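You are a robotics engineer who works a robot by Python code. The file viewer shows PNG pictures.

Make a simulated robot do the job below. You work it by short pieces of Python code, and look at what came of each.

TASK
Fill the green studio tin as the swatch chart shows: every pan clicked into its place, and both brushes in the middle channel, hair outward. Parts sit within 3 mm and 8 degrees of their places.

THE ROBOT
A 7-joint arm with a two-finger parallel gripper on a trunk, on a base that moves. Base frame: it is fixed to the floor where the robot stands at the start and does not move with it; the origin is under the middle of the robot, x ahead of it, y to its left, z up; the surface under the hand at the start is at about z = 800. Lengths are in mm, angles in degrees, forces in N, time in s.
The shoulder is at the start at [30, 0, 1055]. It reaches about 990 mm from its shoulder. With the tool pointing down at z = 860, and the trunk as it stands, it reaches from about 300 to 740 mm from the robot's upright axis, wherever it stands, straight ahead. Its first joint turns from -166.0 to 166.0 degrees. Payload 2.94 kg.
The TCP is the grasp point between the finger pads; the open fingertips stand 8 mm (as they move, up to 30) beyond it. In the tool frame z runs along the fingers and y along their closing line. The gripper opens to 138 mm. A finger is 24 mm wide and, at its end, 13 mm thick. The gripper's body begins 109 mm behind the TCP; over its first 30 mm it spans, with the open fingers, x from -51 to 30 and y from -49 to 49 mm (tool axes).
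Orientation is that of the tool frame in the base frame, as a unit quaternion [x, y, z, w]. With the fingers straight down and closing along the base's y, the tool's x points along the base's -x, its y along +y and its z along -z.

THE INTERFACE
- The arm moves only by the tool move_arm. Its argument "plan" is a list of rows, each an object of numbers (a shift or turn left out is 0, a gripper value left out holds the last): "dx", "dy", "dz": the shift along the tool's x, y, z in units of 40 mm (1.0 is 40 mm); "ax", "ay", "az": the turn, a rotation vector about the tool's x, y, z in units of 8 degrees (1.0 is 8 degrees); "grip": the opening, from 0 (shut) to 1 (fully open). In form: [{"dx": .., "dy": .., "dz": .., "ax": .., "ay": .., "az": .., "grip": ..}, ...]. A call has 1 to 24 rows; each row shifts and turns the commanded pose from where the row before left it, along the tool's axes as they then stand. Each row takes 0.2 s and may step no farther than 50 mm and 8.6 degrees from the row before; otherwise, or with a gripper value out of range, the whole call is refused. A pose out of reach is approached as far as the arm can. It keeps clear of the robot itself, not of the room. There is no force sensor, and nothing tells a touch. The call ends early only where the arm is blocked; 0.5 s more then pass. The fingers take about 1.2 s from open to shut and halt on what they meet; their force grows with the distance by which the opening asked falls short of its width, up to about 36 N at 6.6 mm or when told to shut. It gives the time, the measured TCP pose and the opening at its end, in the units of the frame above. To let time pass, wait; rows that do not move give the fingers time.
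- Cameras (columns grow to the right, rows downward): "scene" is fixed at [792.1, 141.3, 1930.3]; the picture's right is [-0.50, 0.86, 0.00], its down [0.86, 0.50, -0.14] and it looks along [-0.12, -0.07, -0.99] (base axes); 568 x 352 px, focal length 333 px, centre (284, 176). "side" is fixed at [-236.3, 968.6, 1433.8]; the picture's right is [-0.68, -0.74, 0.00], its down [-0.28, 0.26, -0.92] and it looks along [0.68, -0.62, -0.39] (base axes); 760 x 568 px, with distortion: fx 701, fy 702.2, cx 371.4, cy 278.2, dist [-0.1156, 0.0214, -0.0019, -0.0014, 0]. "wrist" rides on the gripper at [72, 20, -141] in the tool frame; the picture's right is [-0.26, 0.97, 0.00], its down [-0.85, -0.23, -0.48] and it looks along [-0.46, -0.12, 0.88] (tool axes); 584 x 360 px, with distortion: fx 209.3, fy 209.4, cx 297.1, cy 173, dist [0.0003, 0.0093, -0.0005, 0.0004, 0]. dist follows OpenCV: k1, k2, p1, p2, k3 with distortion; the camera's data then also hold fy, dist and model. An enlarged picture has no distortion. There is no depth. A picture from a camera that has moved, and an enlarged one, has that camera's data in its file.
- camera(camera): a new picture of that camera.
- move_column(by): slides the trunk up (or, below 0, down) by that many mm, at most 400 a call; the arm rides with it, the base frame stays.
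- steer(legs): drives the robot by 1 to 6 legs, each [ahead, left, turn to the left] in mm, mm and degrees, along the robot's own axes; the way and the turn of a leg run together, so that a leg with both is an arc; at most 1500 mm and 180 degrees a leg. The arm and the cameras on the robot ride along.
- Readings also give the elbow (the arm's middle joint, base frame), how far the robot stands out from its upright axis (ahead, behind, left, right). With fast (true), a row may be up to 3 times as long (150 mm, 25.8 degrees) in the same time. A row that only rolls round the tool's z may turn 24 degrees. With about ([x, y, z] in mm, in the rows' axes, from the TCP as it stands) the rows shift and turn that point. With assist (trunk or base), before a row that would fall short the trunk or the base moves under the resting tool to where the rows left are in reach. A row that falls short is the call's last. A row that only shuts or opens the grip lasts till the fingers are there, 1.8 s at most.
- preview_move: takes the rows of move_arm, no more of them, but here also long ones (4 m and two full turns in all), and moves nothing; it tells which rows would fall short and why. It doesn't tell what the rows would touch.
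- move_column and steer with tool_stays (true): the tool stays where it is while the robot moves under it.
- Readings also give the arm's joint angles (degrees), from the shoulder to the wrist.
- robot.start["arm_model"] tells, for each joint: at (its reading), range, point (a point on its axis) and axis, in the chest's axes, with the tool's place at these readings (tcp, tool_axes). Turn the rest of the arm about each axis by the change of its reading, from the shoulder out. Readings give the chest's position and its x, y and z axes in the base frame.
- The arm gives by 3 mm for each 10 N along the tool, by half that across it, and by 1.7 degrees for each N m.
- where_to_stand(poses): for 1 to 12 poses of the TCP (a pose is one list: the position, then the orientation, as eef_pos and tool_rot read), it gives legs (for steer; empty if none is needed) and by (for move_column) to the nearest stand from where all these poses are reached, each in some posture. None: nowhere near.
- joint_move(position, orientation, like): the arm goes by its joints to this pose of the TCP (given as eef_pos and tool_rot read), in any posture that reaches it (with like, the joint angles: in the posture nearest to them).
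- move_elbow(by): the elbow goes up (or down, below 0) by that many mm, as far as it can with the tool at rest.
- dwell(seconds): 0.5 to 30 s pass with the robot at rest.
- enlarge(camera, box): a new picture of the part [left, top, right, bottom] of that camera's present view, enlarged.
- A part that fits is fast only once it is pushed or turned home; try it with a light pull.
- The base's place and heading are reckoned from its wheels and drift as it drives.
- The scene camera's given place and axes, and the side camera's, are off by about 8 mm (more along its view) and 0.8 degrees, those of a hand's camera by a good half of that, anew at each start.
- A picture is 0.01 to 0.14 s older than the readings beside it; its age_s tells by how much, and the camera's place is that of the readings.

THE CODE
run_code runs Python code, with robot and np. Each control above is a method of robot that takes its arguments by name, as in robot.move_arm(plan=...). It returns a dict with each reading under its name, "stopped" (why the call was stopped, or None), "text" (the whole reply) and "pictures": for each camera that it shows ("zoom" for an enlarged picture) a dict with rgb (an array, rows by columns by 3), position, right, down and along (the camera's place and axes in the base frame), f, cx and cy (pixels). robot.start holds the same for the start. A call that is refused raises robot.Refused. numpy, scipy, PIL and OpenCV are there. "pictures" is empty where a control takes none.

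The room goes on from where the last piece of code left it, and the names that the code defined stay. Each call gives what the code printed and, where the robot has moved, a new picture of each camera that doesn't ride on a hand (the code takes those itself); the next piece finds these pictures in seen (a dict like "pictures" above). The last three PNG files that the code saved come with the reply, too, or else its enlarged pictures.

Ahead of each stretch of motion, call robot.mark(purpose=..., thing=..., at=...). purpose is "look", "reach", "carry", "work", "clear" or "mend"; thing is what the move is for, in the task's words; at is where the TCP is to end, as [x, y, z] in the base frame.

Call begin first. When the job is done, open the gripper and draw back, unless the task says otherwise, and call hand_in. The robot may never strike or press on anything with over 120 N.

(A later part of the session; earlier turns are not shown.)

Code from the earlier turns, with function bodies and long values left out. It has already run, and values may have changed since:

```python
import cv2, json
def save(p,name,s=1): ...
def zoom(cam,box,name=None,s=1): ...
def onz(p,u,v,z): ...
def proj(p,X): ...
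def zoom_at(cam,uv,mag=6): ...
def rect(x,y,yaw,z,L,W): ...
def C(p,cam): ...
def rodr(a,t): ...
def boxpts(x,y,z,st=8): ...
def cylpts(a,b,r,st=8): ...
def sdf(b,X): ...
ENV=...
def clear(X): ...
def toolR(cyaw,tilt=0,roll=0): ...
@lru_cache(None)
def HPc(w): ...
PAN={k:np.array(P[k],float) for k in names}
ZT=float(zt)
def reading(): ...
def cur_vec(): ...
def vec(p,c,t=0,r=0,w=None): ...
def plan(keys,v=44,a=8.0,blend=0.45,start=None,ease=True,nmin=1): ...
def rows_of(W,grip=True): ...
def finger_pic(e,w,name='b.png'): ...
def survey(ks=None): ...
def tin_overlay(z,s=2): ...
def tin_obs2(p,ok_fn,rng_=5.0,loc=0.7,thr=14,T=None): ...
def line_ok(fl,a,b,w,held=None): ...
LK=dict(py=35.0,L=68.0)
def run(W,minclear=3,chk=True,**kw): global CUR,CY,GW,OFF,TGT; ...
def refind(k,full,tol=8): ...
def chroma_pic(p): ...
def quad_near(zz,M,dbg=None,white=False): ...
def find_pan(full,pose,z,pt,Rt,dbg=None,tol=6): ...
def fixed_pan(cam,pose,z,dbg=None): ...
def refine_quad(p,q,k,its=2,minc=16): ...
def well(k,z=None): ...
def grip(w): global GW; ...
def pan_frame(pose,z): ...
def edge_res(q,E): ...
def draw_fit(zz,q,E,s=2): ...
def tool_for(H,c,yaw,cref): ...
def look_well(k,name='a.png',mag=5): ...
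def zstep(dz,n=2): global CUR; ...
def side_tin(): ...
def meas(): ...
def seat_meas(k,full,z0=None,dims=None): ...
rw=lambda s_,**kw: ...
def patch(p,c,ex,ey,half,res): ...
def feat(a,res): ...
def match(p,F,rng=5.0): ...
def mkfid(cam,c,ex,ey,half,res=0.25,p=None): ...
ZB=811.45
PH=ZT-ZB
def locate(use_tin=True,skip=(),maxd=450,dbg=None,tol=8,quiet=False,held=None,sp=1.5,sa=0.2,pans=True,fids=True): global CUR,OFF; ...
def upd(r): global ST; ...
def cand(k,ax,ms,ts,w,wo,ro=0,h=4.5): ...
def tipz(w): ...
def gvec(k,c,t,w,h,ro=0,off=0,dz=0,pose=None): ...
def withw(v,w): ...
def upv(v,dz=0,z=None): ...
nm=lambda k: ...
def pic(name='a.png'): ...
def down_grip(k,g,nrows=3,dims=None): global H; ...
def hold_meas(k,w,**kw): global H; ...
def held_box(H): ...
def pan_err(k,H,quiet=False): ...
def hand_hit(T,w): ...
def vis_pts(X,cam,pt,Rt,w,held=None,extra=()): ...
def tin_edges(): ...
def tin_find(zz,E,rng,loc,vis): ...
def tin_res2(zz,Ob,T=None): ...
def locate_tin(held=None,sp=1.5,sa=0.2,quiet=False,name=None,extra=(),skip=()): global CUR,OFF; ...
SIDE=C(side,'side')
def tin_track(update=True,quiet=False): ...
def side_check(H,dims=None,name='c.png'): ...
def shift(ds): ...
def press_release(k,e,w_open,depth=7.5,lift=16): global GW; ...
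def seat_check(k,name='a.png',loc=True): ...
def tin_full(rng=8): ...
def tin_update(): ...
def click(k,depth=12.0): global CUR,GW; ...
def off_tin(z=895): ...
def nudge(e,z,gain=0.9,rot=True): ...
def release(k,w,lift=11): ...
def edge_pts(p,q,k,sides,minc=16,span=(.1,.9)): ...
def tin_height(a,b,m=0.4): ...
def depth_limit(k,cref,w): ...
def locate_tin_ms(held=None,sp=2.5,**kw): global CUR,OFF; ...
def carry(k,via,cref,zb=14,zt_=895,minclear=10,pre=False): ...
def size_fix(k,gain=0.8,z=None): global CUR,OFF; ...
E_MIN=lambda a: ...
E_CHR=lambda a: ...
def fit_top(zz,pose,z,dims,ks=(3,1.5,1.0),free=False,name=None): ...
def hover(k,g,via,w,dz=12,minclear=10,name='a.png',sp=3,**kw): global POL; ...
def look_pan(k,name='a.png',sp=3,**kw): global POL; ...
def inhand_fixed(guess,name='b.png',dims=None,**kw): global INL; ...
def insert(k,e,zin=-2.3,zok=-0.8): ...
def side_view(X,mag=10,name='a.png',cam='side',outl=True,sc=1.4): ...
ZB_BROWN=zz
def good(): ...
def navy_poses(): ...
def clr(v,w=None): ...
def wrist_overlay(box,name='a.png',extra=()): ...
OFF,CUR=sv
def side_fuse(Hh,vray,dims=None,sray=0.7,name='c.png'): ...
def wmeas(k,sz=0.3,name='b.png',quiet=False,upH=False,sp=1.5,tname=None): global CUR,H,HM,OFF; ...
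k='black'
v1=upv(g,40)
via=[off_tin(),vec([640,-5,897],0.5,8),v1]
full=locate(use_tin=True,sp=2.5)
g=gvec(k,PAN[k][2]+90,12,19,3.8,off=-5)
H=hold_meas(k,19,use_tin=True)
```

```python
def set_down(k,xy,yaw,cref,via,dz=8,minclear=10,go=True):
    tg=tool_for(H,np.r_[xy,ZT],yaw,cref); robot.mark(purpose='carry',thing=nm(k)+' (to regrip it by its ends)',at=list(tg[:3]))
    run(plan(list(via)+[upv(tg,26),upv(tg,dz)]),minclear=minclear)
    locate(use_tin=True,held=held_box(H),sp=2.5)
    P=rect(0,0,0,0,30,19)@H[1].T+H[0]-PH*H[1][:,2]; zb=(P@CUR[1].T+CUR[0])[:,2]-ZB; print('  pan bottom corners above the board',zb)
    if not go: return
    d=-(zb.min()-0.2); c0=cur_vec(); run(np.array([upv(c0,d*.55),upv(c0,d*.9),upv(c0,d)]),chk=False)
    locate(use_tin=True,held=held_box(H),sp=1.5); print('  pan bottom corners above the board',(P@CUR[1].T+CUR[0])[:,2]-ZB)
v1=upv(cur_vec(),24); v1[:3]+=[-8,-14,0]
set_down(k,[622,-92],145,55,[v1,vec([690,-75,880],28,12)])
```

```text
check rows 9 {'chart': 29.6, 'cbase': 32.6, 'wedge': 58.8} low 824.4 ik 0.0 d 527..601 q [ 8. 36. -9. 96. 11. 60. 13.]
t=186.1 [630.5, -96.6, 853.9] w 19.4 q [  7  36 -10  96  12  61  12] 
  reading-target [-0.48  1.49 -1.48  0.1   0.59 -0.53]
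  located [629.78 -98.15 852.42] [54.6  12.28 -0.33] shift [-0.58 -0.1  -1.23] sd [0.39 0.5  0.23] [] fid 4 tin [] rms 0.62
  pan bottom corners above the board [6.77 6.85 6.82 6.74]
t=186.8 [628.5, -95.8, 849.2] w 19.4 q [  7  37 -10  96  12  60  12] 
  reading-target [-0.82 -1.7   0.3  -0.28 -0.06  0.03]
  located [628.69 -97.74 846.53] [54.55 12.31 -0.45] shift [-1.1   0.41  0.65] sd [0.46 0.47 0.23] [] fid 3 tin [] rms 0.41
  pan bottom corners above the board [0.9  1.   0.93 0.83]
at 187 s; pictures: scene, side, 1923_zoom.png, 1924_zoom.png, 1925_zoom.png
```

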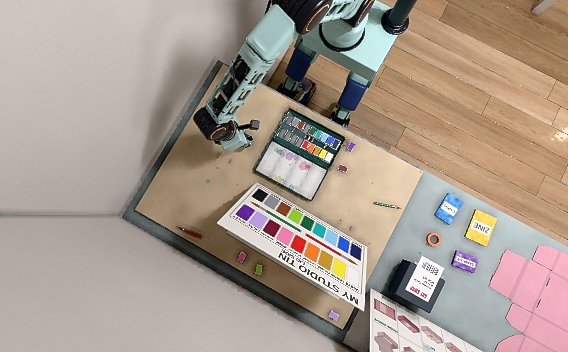

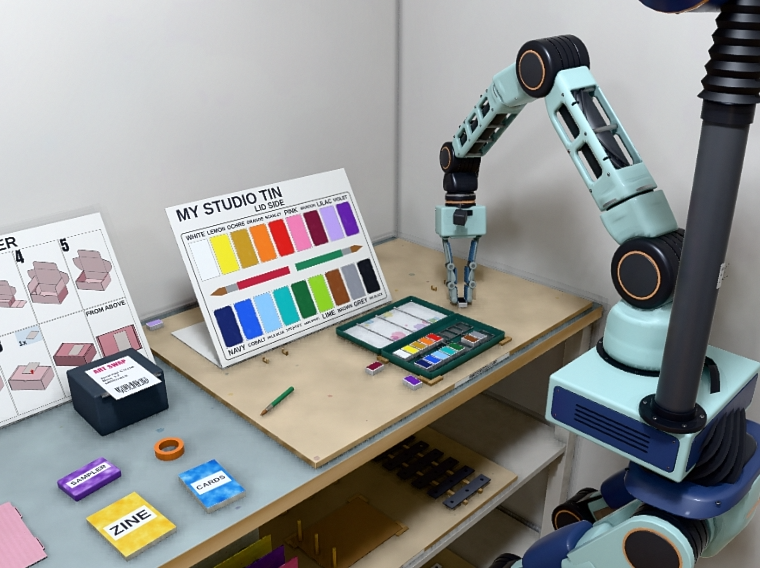

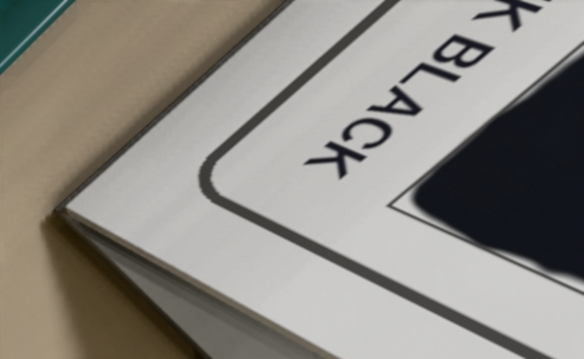

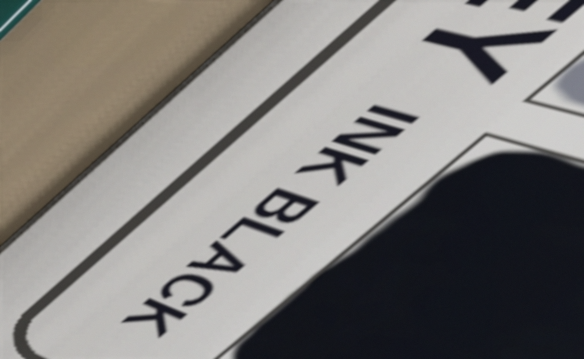

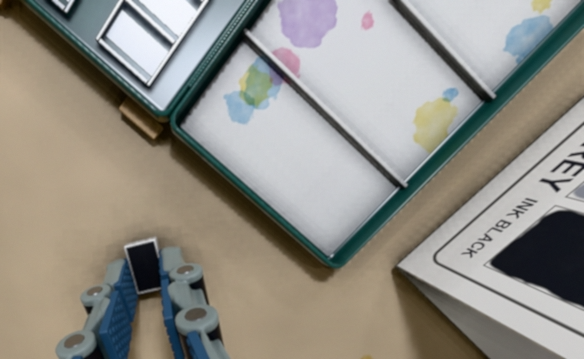

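```python
def let_go(k,w):
    c=CUR[0]+CUR[1]@H[0]; Rp=CUR[1]@H[1]; PAN[k]=np.r_[c[:2],(np.degrees(np.arctan2(Rp[1,0],Rp[0,0]))+90)%180-90]; grip(w)
robot.mark(purpose='reach',thing=nm(k)+' (end grip)',at=list(CUR[0]))
let_go(k,56); print(PAN[k])
g=gvec(k,PAN[k][2],0,30,5.0,off=-3.5); c0=cur_vec(); A=upv(g,7); A[3]=c0[3]-15; A[6]=56
W=plan([A],a=8.0,ease=False); rolls=[]
for i in (1,2,3,4):
    v=A.copy(); v[3]=A[3]+(g[3]-A[3])*[0,.27,.57,.84,1][i]; rolls.append(v)
W=np.vstack([W,rolls]); print(np.round(W,1)); print([ {a:round(b,2) for a,b in r.items()} for r in rows_of(W)][-2:])
run(W); full=look_pan(k,sp=2)
```

```text
t=187.6 [628.5, -95.6, 849.2] w 56.0 q [  7  36 -10  97  12  59  12] 
[620.37 -91.5  -35.52]
[[625.2 -96.6 848.9  49.5   8.2  -0.3  56. ]
 [621.8 -95.5 851.2  44.5   4.1  -0.1  56. ]
 [618.3 -94.4 853.5  39.5   0.    0.   56. ]
 [618.3 -94.4 853.5  19.3   0.    0.   56. ]
 [618.3 -94.4 853.5  -3.2   0.    0.   56. ]
 [618.3 -94.4 853.5 -23.5   0.    0.   56. ]
 [618.3 -94.4 853.5 -35.5   0.    0.   56. ]]
[{'dx': 0.0, 'dy': 0.0, 'dz': 0.0, 'ax': 0.0, 'ay': 0.0, 'az': 2.53}, {'dx': 0.0, 'dy': 0.0, 'dz': 0.0, 'ax': 0.0, 'ay': 0.0, 'az': 1.5}]
check rows 7 {} low 816.1 ik 0.0 d 464..515 q [-15.  31. -34. 110.  24.  46.  94.]
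t=189.5 [616.6, -91.7, 855.4] w 56.0 q [-15  31 -34 110  23  46  94] 
  reading-target [ 0.34 -1.18  2.56 -0.14 -0.36 -0.22]
  located [617.35 -93.72 854.54] [-35.77  -0.02  -0.08] shift [-0.99  0.63  1.04] sd [0.23 0.24 0.47] ['black'] fid 3 tin [] rms 0.17
black seen [620.35 -91.58 -35.45  27.85  16.76] diff [-0.02 -0.08  0.07]
at 189 s; pictures: scene, side, a.png
```

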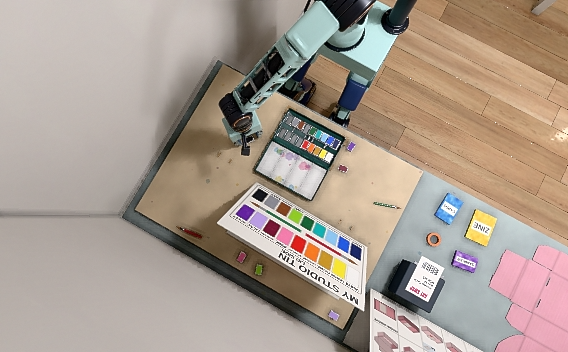

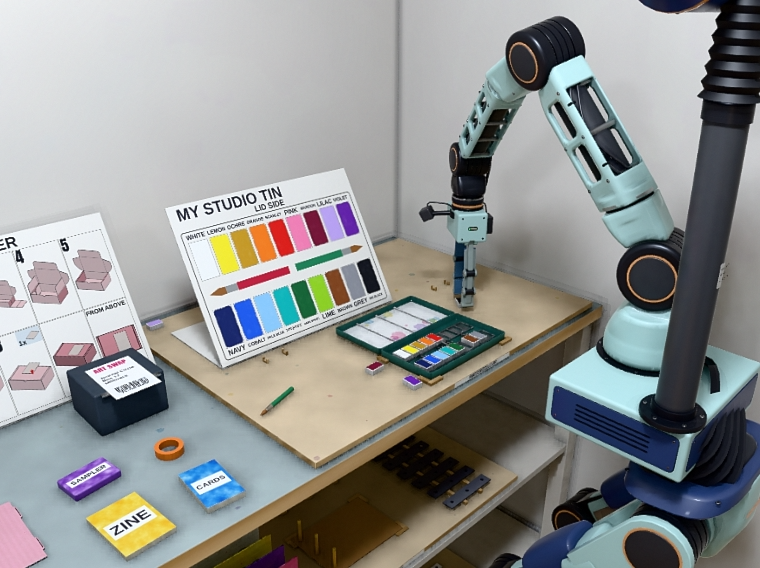

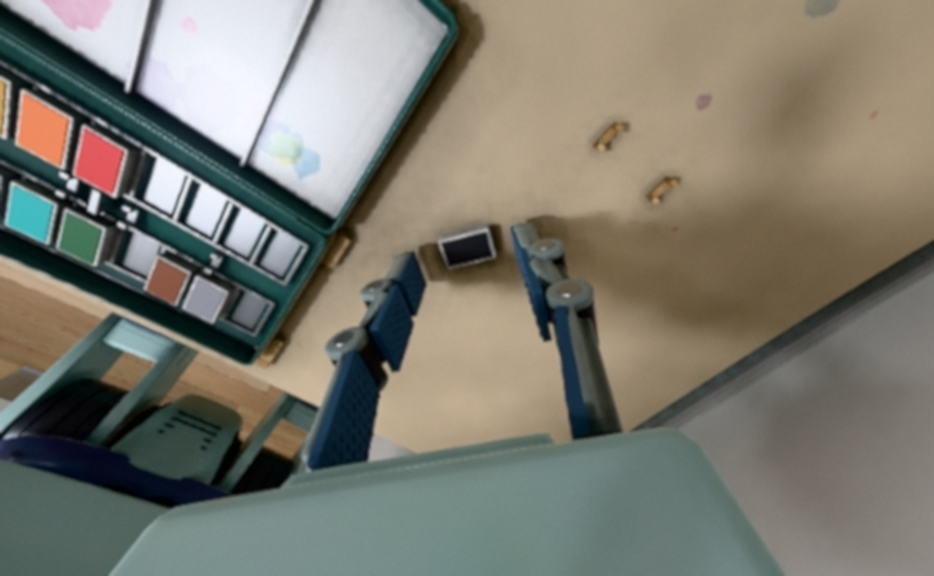

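```python
g=gvec(k,PAN[k][2],0,30,5.0,off=-3.5); down_grip(k,g); H=hold_meas(k,30,use_tin=True); dl=depth_limit(k,1,30); HM=H; good(); assert dl>2 and abs(ST['opening']-30)<1
e=carry(k,[upv(cur_vec(),30)],1,zt_=888)
```

```text
t=190.4 [619.9, -93.7, 845.6] w 56.0 q [-14  32 -33 110  24  45  94] 
  reading-target [ 0.73  0.82 -2.23  0.32 -0.01  0.08]
t=191.4 [619.9, -93.6, 845.6] w 30.2 q [-14  32 -33 110  24  45  94] 
  located [620.27 -95.67 844.99] [-35.37  -0.02   0.03] shift [ 1.9  -1.43 -1.59] sd [0.19 0.16 0.1 ] ['scarlet', 'dgreen', 'grey', 'brown'] fid 3 tin [11] rms 1.04
  in hand [ 2.97  0.04 22.62] change [-0.43  0.04 -0.16  0.    0.04  0.39] inliers [21, 7, 21]
  pan top z 822.37, lowest tip 3.3 above the pan bottom
  fingertips allow 3.3 mm (obstacle height 0.0)
check rows 7 {} low 827.9 ik 0.0 d 332..465 q [-26.  10. -30. 136.   9.  36.  78.]
t=193.3 [488.7, -7.5, 867.8] w 30.2 q [-27  10 -30 136   8  36  80] 
  reading-target [-1.77  2.27 -0.08 -0.21 -0.09 -0.21]
  starts [(192, [0.0, 0.0, 0.0]), (191, [-0.0, -0.0, 0.0]), (190, [0.0, 0.0, -0.0]), (146, [-0.0, -0.1, -0.1])]
  vs dead reckoning [-3.07  2.07  0.42]
  tin moved [-0.03  0.32  0.03] 224
  in hand [ 2.98  0.07 22.56] change [ 0.02  0.03 -0.06 -0.07 -0.   -0.  ] inliers [21, 15, 21]
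  located [487.25  -8.69 866.74] [ 1.38 -0.1  -0.11] shift [-0.06  0.18  0.02] sd [0.18 0.16 0.28] seated 4 edges x/y 92 41 mad 0.08
  side: along wrist ray 1.19 sens 0.57 inl 31/31 [21  0 10  0]
  >> black bottom rel. well [-3.11  1.82 14.04 -0.13 -0.1   0.15]
at 193 s; pictures: scene, side, b.png, c.png
```

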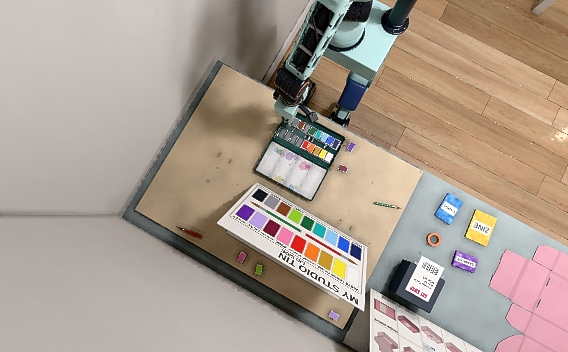

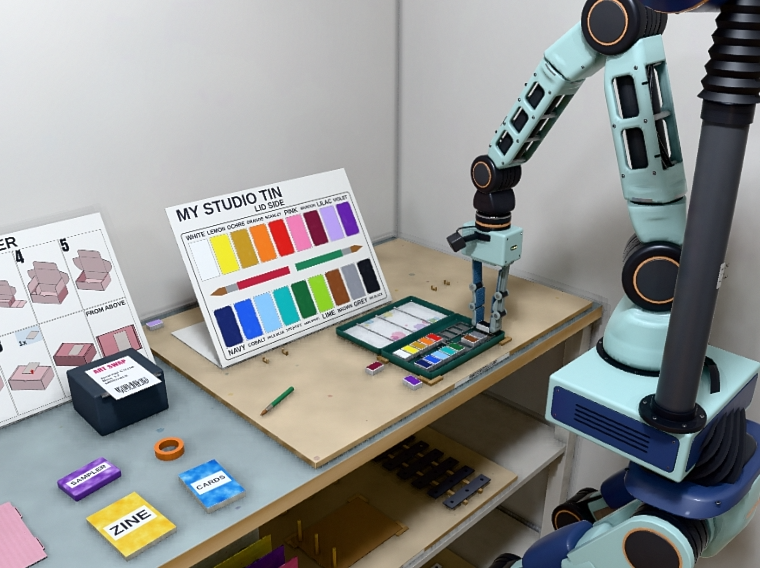

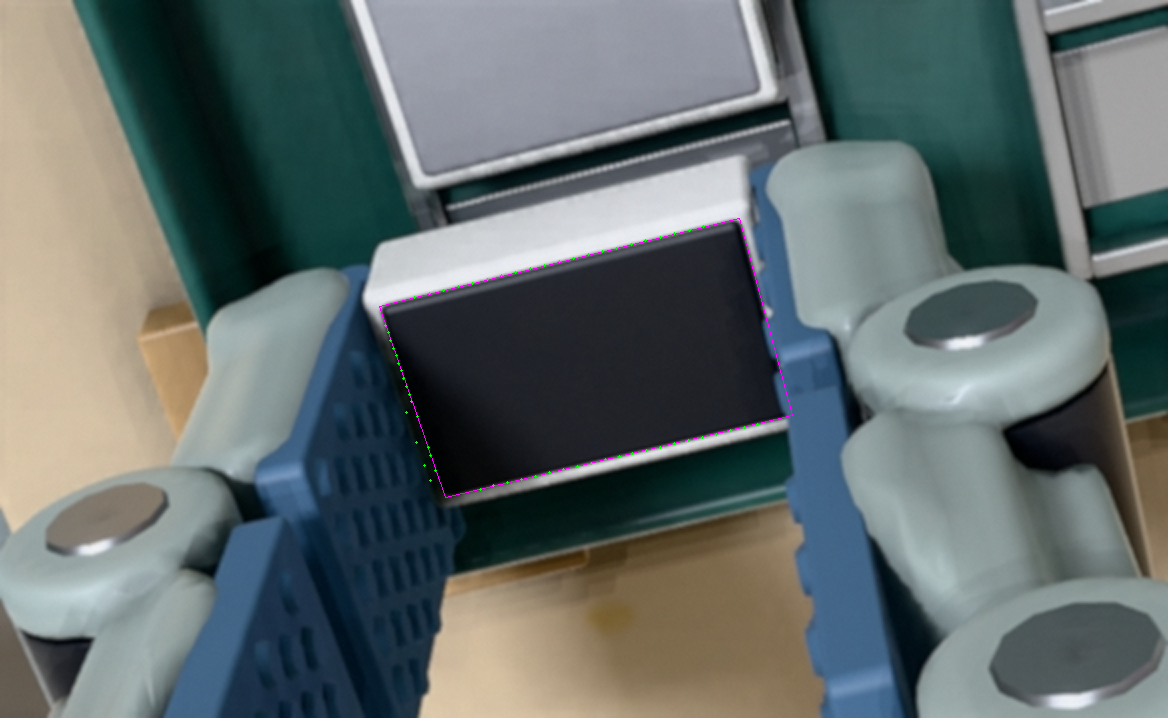

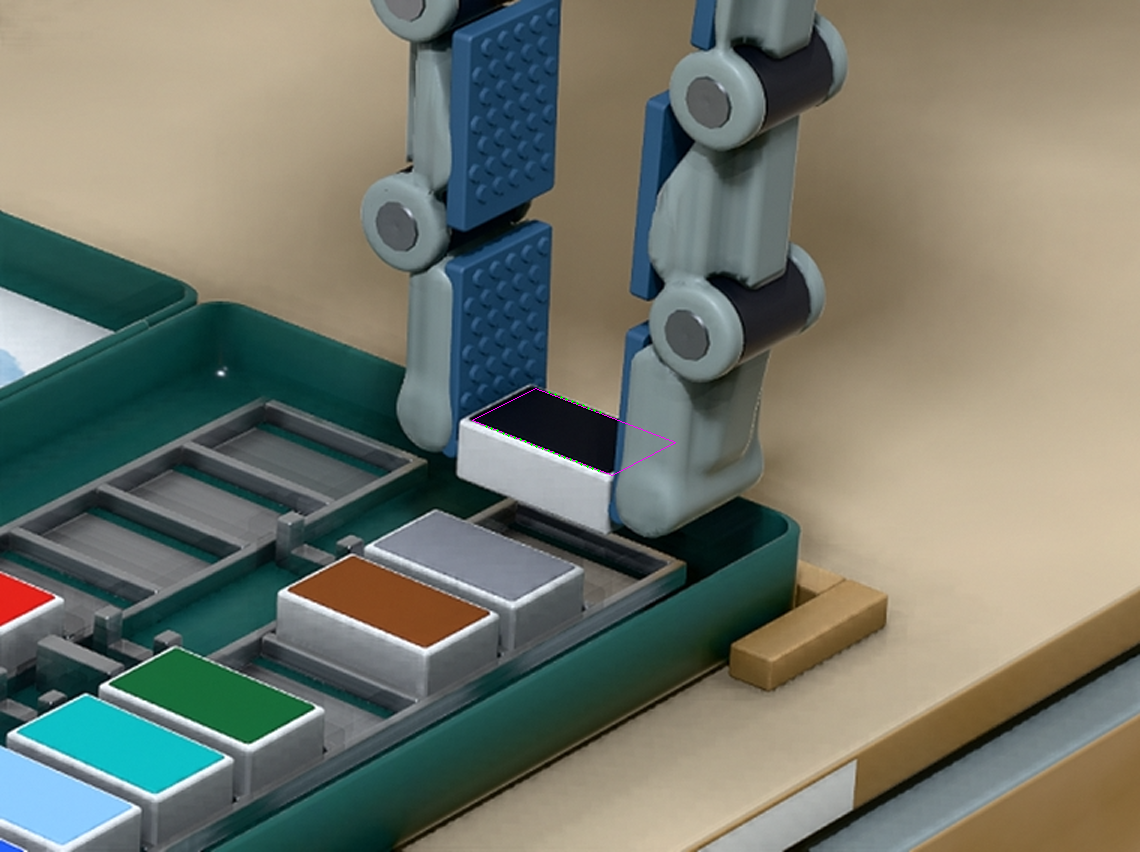

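```python
e=insert(k,e,zin=-2.2); print(e)
if e[2]<-0.8 and np.abs(e[:2]).max()<0.75:
    release(k,35,lift=12); click(k)
```

```text
t=194.2 [491.3, -10.0, 855.6] w 30.2 q [-25  12 -29 136  10  34  77] 
  reading-target [ 1.18  0.17 -0.19  0.06 -0.11  0.13]
  side: along wrist ray 1.23 sens 0.56 inl 31/31 [21  0 10  0]
  >> black bottom rel. well [ 0.39 -1.12  1.57 -0.2  -0.04  0.24]
t=194.9 [491.2, -8.8, 856.1] w 30.2 q [-26  12 -29 136  10  34  77] 
  reading-target [-0.06 -1.23  1.02  0.06  0.1  -0.08]
  side: along wrist ray 1.46 sens 0.56 inl 31/31 [21  0 10  0]
  >> black bottom rel. well [ 0.48  0.39  2.83 -0.22 -0.02  0.33]
t=195.7 [490.7, -9.2, 852.2] w 30.2 q [-25  13 -29 136  11  33  76] 
  reading-target [ 1.14 -0.02  0.19 -0.1   0.08 -0.1 ]
  side: along wrist ray 1.44 sens 0.56 inl 31/31 [21  0 10  0]
  >> black bottom rel. well [-0.16  0.15 -1.91 -0.24  0.08  0.36]
[-0.16  0.15 -1.91 -0.24  0.08  0.36]
t=196.3 [490.9, -10.1, 851.1] w 34.8 q [-25  13 -29 136  11  33  76] 
t=197.1 [491.2, -9.8, 861.5] w 34.8 q [-26  11 -29 136   9  35  78] 
  located [490.5  -10.03 861.94] [ 1.22 -0.56  0.21] shift [0.31 0.   0.5 ] sd [0.18 0.2  0.32] seated 4 edges x/y 104 39 mad 0.09
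  SEAT black [('wrist', array([-0.28, -0.04, -0.23])), ('side', array([-0.21,  0.7 , -0.18]))]
t=198.4 [491.2, -6.0, 854.9] w 0.1 q [-25  12 -29 136  11  33  77] 
  pressed; reading above contact by 0.5
at 198 s; pictures: scene, side, b.png, c.png, a.png
```

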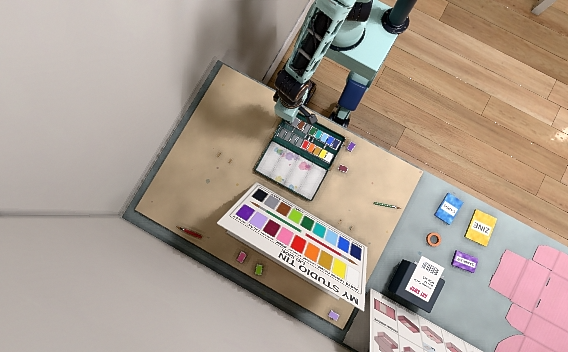

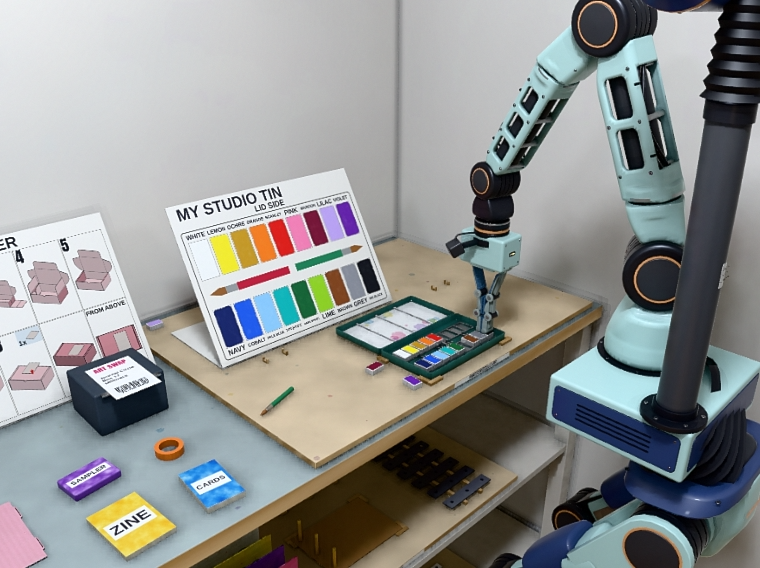

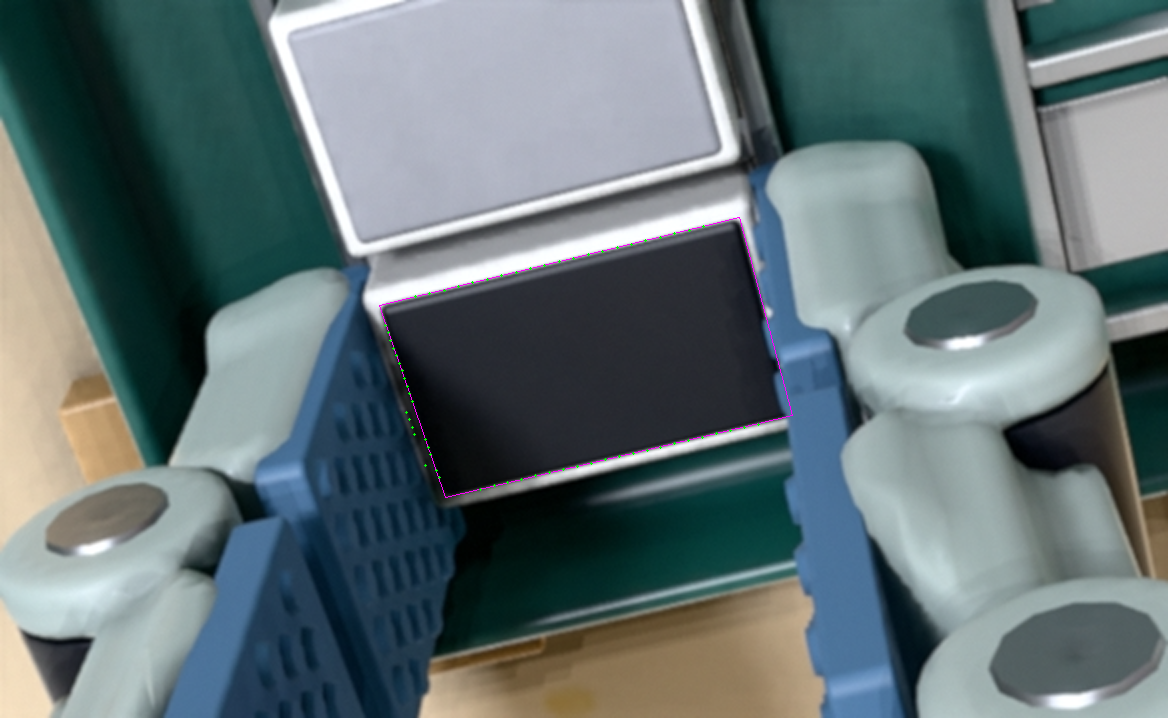

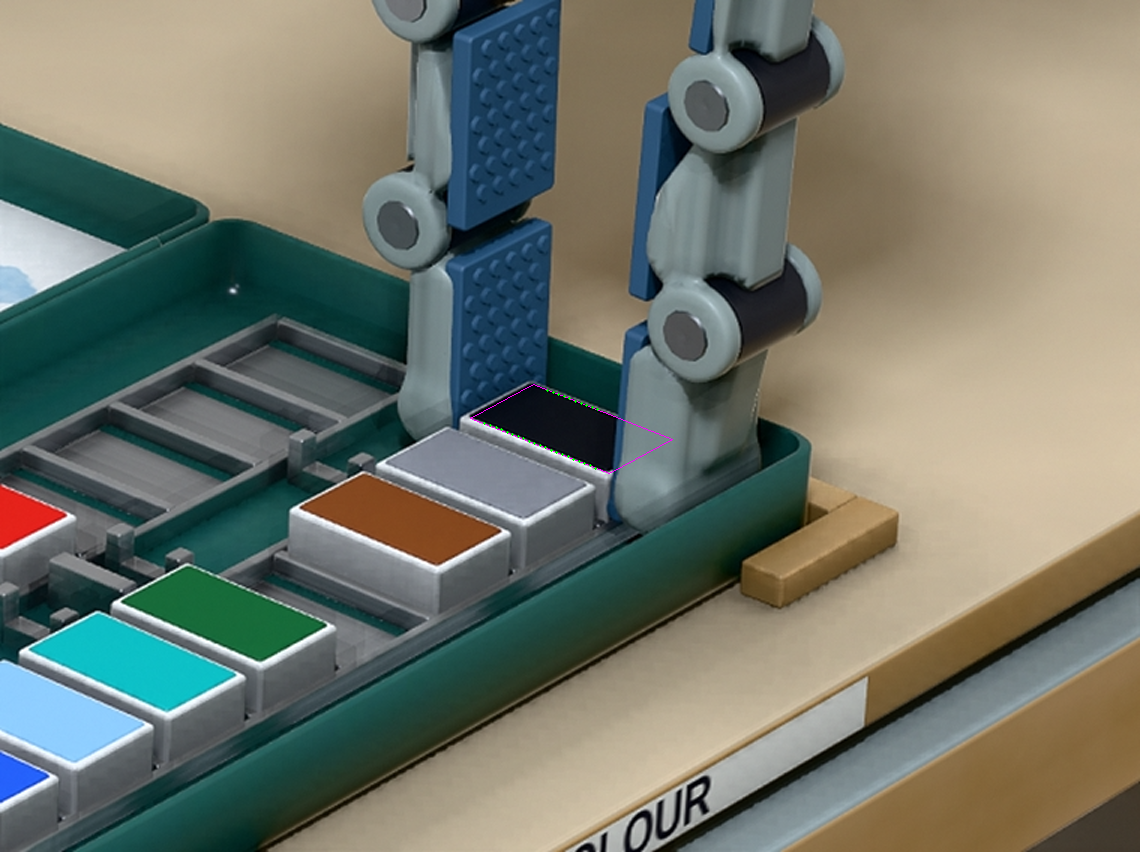

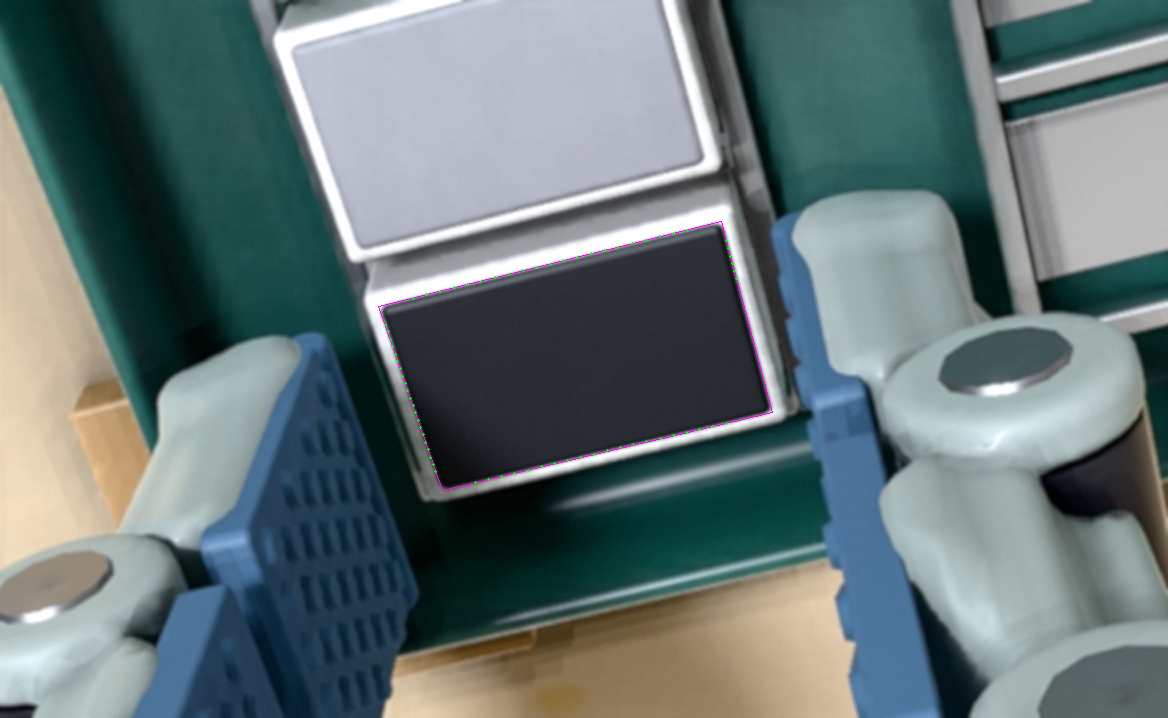

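```python
CH=OFF[0]+OFF[1]@np.array(ST['chest position']); print(CH, ST['chest position'])
def gp2(xy,R,w,h,back):
    """low tip corner h above the board, `back` mm beyond xy along the fingers' heading"""
    e=tipz(w); low=min(((R@[sx*12,sy*(w/2+k_),e])[2] for sx in (1,-1) for sy in (1,-1) for k_ in (0,11)))
    f=np.array([R[0,2],R[1,2],0]); f/=np.linalg.norm(f); sx=-1 if R[2,0]>0 else 1; c=R@[sx*12,0,e]
    return np.r_[np.array(xy)+back*f[:2]-c[:2],ZB+h-low]
def scan2(k,sh,wo,cy,ti,ros=(0,),h=2.5,back=8,dmax=703,n=8,side=0):
    out=[]
    for c in cy:
        for t in ti:
            for ro in ros:
                R=toolR(c,t,ro); p=gp2(PAN[k][:2],R,30,h,back)+side*R[:,1]*[1,1,0]; wr=p-272*R[:,2]; d=np.linalg.norm(wr-sh)
                if d>dmax: continue
                X=HPc(wo)@R.T+p; cl=clear(X); cb=cl.pop('cbase'); body=X[(X-p)@R[:,2]<-60][:,2].min()-ZB
                out.append((min(min(cl.values()),body+4),c,t,ro,d,cb,body,min(cl,key=cl.get),p))
    out.sort(key=lambda a:-a[0])
    for o in out[:n]: print(k,'clear %.1f cyaw %d tilt %d roll %d d %.0f cbase %.1f body %.1f %s'%o[:8],o[8])
    return out
for k_ in ('pink','lime'):
    for sh in ([167,0,1053],[167,0,950]):
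        print(sh); scan2(k_,np.array(sh,float),50,range(-50,-15,2),range(40,74,4),n=5)
```

```text
[ 136.4     4.66 1057.39] [139.0, 1.5, 1055.0]
[167, 0, 1053]
pink clear 7.8 cyaw -32 tilt 44 roll 0 d 701 cbase 11.5 body 69.0 wedge [964.05  84.19 843.9 ]
pink clear 7.3 cyaw -32 tilt 48 roll 0 d 695 cbase 11.0 body 64.3 wedge [962.96  82.44 842.97]
pink clear 7.0 cyaw -30 tilt 48 roll 0 d 702 cbase 10.4 body 64.3 wedge [963.15  82.33 842.97]
pink clear 6.9 cyaw -34 tilt 40 roll 0 d 703 cbase 12.6 body 73.3 wedge [965.11  86.03 844.68]
pink clear 6.8 cyaw -34 tilt 44 roll 0 d 695 cbase 12.1 body 69.0 wedge [963.93  84.27 843.9 ]
[167, 0, 950]
pink clear 7.3 cyaw -32 tilt 48 roll 0 d 699 cbase 11.0 body 64.3 wedge [962.96  82.44 842.97]
pink clear 6.8 cyaw -34 tilt 44 roll 0 d 701 cbase 12.1 body 69.0 wedge [963.93  84.27 843.9 ]
pink clear 6.5 cyaw -34 tilt 48 roll 0 d 692 cbase 11.6 body 64.3 wedge [962.78  82.56 842.97]
pink clear 6.2 cyaw -34 tilt 52 roll 0 d 684 cbase 11.0 body 59.3 wedge [961.66  80.91 841.9 ]
pink clear 5.9 cyaw -32 tilt 52 roll 0 d 691 cbase 10.4 body 59.3 wedge [961.91  80.76 841.9 ]
[167, 0, 1053]
lime clear -5.4 cyaw -26 tilt 64 roll 0 d 703 cbase 10.3 body 31.7 wedge [966.46 144.26 837.91]
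lime clear -6.2 cyaw -28 tilt 56 roll 0 d 699 cbase 13.9 body 54.1 wedge [967.7  147.61 840.7 ]
lime clear -6.3 cyaw -28 tilt 60 roll 0 d 696 cbase 12.1 body 43.3 wedge [966.84 146.   839.36]
lime clear -7.7 cyaw -26 tilt 68 roll 0 d 703 cbase 8.4 body 20.0 wedge [965.75 142.81 836.33]
lime clear -8.0 cyaw -28 tilt 64 roll 0 d 695 cbase 10.3 body 31.7 wedge [966.03 144.48 837.91]
[167, 0, 950]
lime clear -3.2 cyaw -26 tilt 60 roll 0 d 701 cbase 12.1 body 43.3 wedge [967.21 145.81 839.36]
lime clear -5.4 cyaw -26 tilt 64 roll 0 d 696 cbase 10.3 body 31.7 wedge [966.46 144.26 837.91]
lime clear -5.5 cyaw -24 tilt 68 roll 0 d 702 cbase 8.4 body 20.0 wedge [966.24 142.58 836.33]
lime clear -6.2 cyaw -28 tilt 56 roll 0 d 698 cbase 13.9 body 54.1 wedge [967.7  147.61 840.7 ]
lime clear -6.3 cyaw -28 tilt 60 roll 0 d 692 cbase 12.1 body 43.3 wedge [966.84 146.   839.36]
at 198 s; pictures: none, as the robot has not moved
```

```python
def box_edges(b):
    c,A,h=b; P=np.array([c+(np.array([i,j,l])*h)@A for i in (-1,1) for j in (-1,1) for l in (-1,1)])
    return [(P[a],P[b_]) for a in range(8) for b_ in range(a) if bin(a^b_).count('1')==1]
def draw_env(zz,names,sc=2,gain=1.0):
    im=cv2.resize(np.clip(zz['rgb']*gain,0,255).astype(np.uint8),None,fx=sc,fy=sc,interpolation=cv2.INTER_CUBIC)
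    for n_,col in zip(names,[(255,0,0),(0,200,0),(0,0,255),(255,0,255),(255,128,0)]):
        for a,b in box_edges(ENV[n_]):
            X=np.linspace(a,b,120); X=X[((X-zz['position'])@zz['along']>15)&(X[:,2]>=ZB-1)]
            if len(X)==0: continue
            for q in (proj(zz,X)+.5)*sc-.5:
                if np.abs(q).max()<3000: cv2.circle(im,(int(round(q[0])),int(round(q[1]))),1,col,-1)
    return im
save(draw_env(ZB_BROWN,['chart','cbase','wedge'],2,1.5),'a.png')
z=C(zoom('scene',[205,205,335,290]),'scene'); save(draw_env(z,['chart','cbase','wedge'],2),'b.png')
z=zoom('scene',[230,0,430,135]); save(z,'c.png',2)
```

```text
at 198 s; pictures: a.png, b.png, c.png
```

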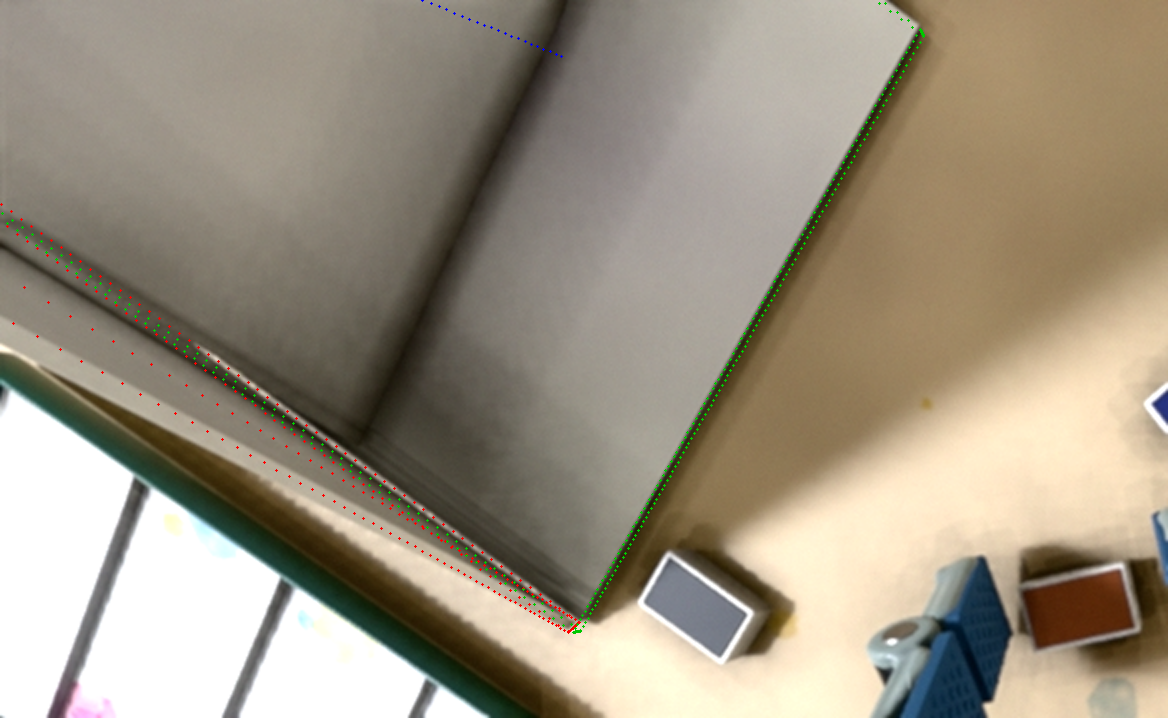

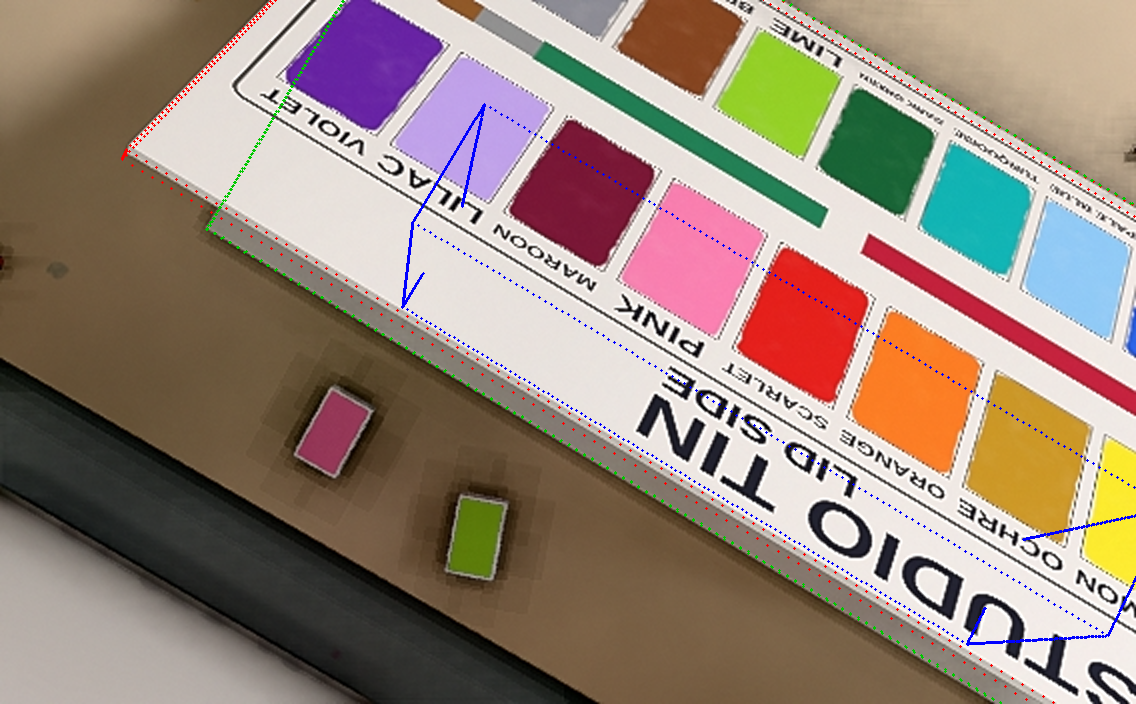

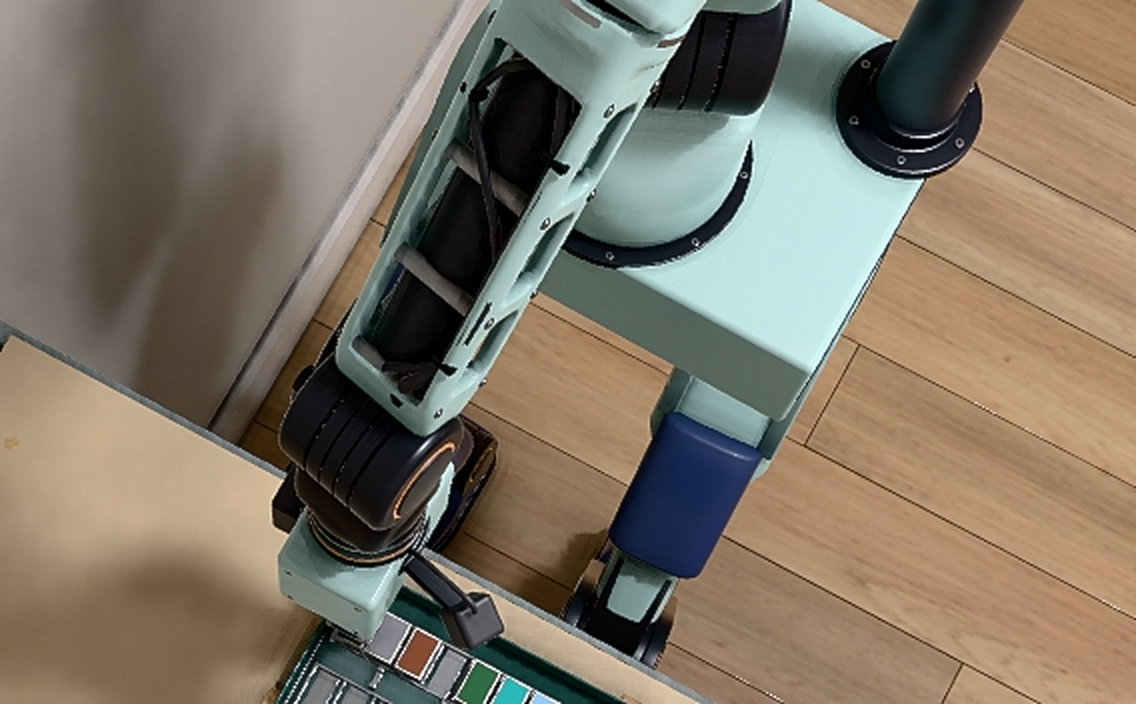

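```python
print(LK)
_,pr,Rr=reading(); pt,Rt=OFF[0]+OFF[1]@pr,OFF[1]@Rr; print(pt)
z=C(zoom_at('side',proj(SIDE,pt+[0,0,70])[0],3.6),'side'); sc=2; im=cv2.resize(z['rgb'],None,fx=sc,fy=sc,interpolation=cv2.INTER_CUBIC); im2=im.copy()
for q in (proj(z,HPc(0)@Rt.T+pt)+.5)*sc-.5: cv2.circle(im2,(int(round(q[0])),int(round(q[1]))),1,(255,0,0),-1)
h_,w_=im.shape[:2]; save(np.hstack([im[:,w_//2-330:w_//2+330],im2[:,w_//2-330:w_//2+330]]),'a.png')
```

```text
{'py': 35.0, 'L': 68.0}
[490.99  -7.81 855.22]
at 198 s; pictures: a.png
```

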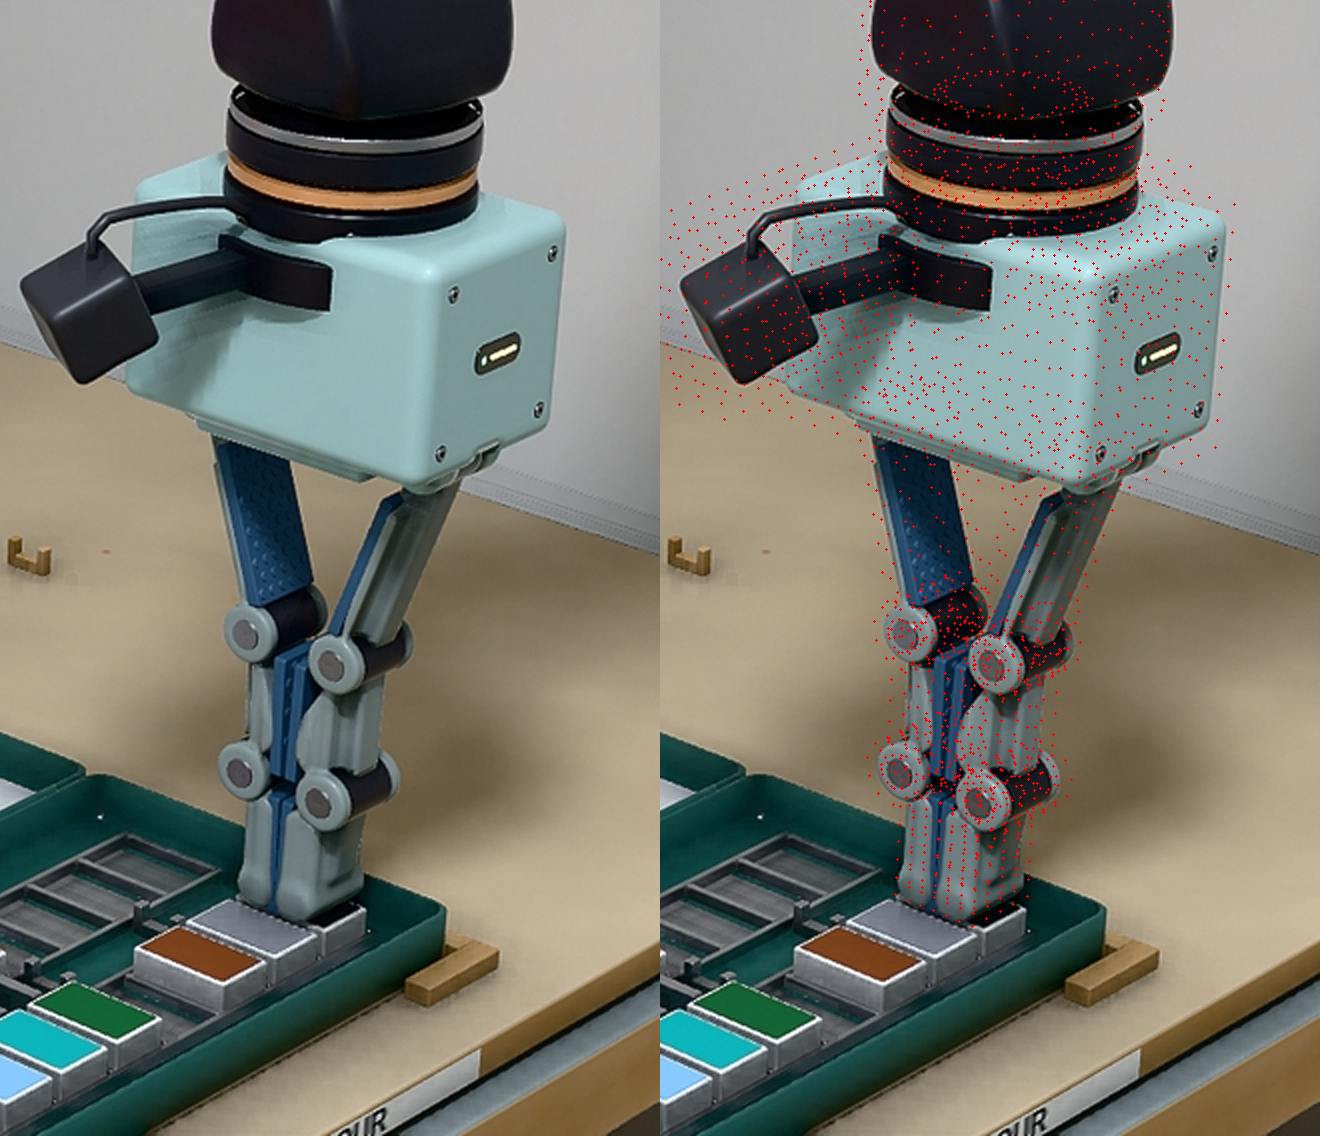

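```python
def handpts(w):
    e=tipz(w); h=w/2; Pn=[]
    a=np.array([h+15.4,e-77]); b=np.array([35.,-115]); t=(b-a)/np.linalg.norm(b-a); n=np.array([-t[1],t[0]]); n*=np.sign(n[0])
    Lk=boxpts((-11.5,11.5),(-7,6),(0,np.linalg.norm(b-a)),4); yz=a+Lk[:,1:2]*n+Lk[:,2:3]*t; Lk=np.c_[Lk[:,0],yz]
    for s in (1,-1):
        f=[boxpts((-12,12),(h,h+13),(e-32,e),4),boxpts((-12,12),(h,h+18),(e-75,e-38),5),cylpts((-13.6,h+14.5,e-37),(13.6,h+14.5,e-37),9.3,4),cylpts((-13.6,h+15,e-77),(13.6,h+15,e-77),9.3,4),Lk,cylpts((-13,35,-115),(13,35,-115),10,4)]
        Pn.append(np.vstack(f)*[1,s,1])
    Pn+=[boxpts((-30,30),(-49,49),(-175,-109),5),boxpts((-59,-30),(-16,18),(-170,-133)),boxpts((30,103),(5,45),(-176,-136)),cylpts((0,0,-175),(0,0,-200),33),cylpts((0,0,-200),(0,0,-245),38)]
    return np.vstack(Pn)
HPc.cache_clear()
def toolS(c,t,sp): return toolR(c,t,0)@rodr([0,0,1],np.radians(sp))
def scan3(k,sh,wo,cy,ti,sps=(0,),h=2.5,back=7,dmax=707,n=6,side=0):
    out=[]
    for c in cy:
        for t in ti:
            for sp in sps:
                R=toolS(c,t,sp); p=gp2(PAN[k][:2],R,30,h,back)+side*R[:,1]*[1,1,0]; wr=p-272*R[:,2]; d=np.linalg.norm(wr-sh)
                if d>dmax: continue
                P=HPc(wo); X=P@R.T+p; cl=clear(X); cb=cl.pop('cbase'); body=X[P[:,2]<-60][:,2].min()-ZB; wk=min(cl,key=cl.get)
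                out.append((min(cl[wk],body+4),c,t,sp,d,cb,body,wk,p,P[np.argmin(sdf(ENV[wk],X))]))
    out.sort(key=lambda a:-a[0])
    for o in out[:n]: print(k,'clear %.1f cyaw %d tilt %d spin %d d %.0f cbase %.1f body %.1f %s'%o[:8],o[8],o[9])
    return out
for k_ in ('pink','lime'):
    for sh in ([167,2,1055],[176,-28,1055]):
        print(sh); scan3(k_,np.array(sh,float),42,range(-40,-12,1),range(44,74,4),n=4,side=1)
```

```text
[167, 2, 1055]
pink clear 12.0 cyaw -32 tilt 44 spin 0 d 702 cbase 14.7 body 68.9 wedge [964.37  82.81 843.9 ] [-13.6  -44.57  -8.88]
pink clear 11.9 cyaw -31 tilt 44 spin 0 d 705 cbase 14.5 body 68.9 wedge [964.46  82.78 843.9 ] [-13.6  -44.57  -8.88]
pink clear 11.8 cyaw -33 tilt 44 spin 0 d 699 cbase 15.0 body 68.9 wedge [964.28  82.85 843.9 ] [ -4.53 -45.07 -44.74]
pink clear 11.0 cyaw -34 tilt 44 spin 0 d 696 cbase 15.2 body 68.9 wedge [964.2   82.88 843.9 ] [ -4.53 -45.07 -44.74]
[176, -28, 1055]
pink clear 12.0 cyaw -32 tilt 44 spin 0 d 690 cbase 14.7 body 68.9 wedge [964.37  82.81 843.9 ] [-13.6  -44.57  -8.88]
pink clear 11.9 cyaw -31 tilt 44 spin 0 d 693 cbase 14.5 body 68.9 wedge [964.46  82.78 843.9 ] [-13.6  -44.57  -8.88]
pink clear 11.9 cyaw -30 tilt 44 spin 0 d 696 cbase 14.2 body 68.9 wedge [964.55  82.75 843.9 ] [-13.6  -44.57  -8.88]
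pink clear 11.8 cyaw -33 tilt 44 spin 0 d 687 cbase 15.0 body 68.9 wedge [964.28  82.85 843.9 ] [ -4.53 -45.07 -44.74]
[167, 2, 1055]
lime clear -3.0 cyaw -26 tilt 60 spin 0 d 705 cbase 12.7 body 43.3 wedge [967.67 144.47 839.36] [-11.5  -41.62 -84.82]
lime clear -4.1 cyaw -27 tilt 60 spin 0 d 701 cbase 12.7 body 43.3 wedge [967.46 144.56 839.36] [-11.5  -41.62 -84.82]
lime clear -4.4 cyaw -27 tilt 56 spin 0 d 704 cbase 14.5 body 54.3 wedge [968.29 146.18 840.7 ] [   5.  -49. -109.]
lime clear -5.2 cyaw -26 tilt 64 spin 0 d 704 cbase 10.9 body 31.7 wedge [966.92 142.93 837.91] [-11.5  -41.7  -81.03]
[176, -28, 1055]
lime clear 0.4 cyaw -23 tilt 60 spin 0 d 706 cbase 12.7 body 43.3 wedge [968.32 144.24 839.36] [-11.5  -41.62 -84.82]
lime clear -0.2 cyaw -24 tilt 56 spin 0 d 705 cbase 14.5 body 54.3 wedge [968.84 145.98 840.7 ] [  10.  -49. -109.]
lime clear -0.8 cyaw -24 tilt 60 spin 0 d 702 cbase 12.7 body 43.3 wedge [968.1  144.31 839.36] [-11.5  -41.62 -84.82]
lime clear -1.3 cyaw -23 tilt 64 spin 0 d 705 cbase 11.0 body 31.7 wedge [967.64 142.65 837.91] [-11.5  -41.7  -81.03]
at 198 s; pictures: none, as the robot has not moved
```

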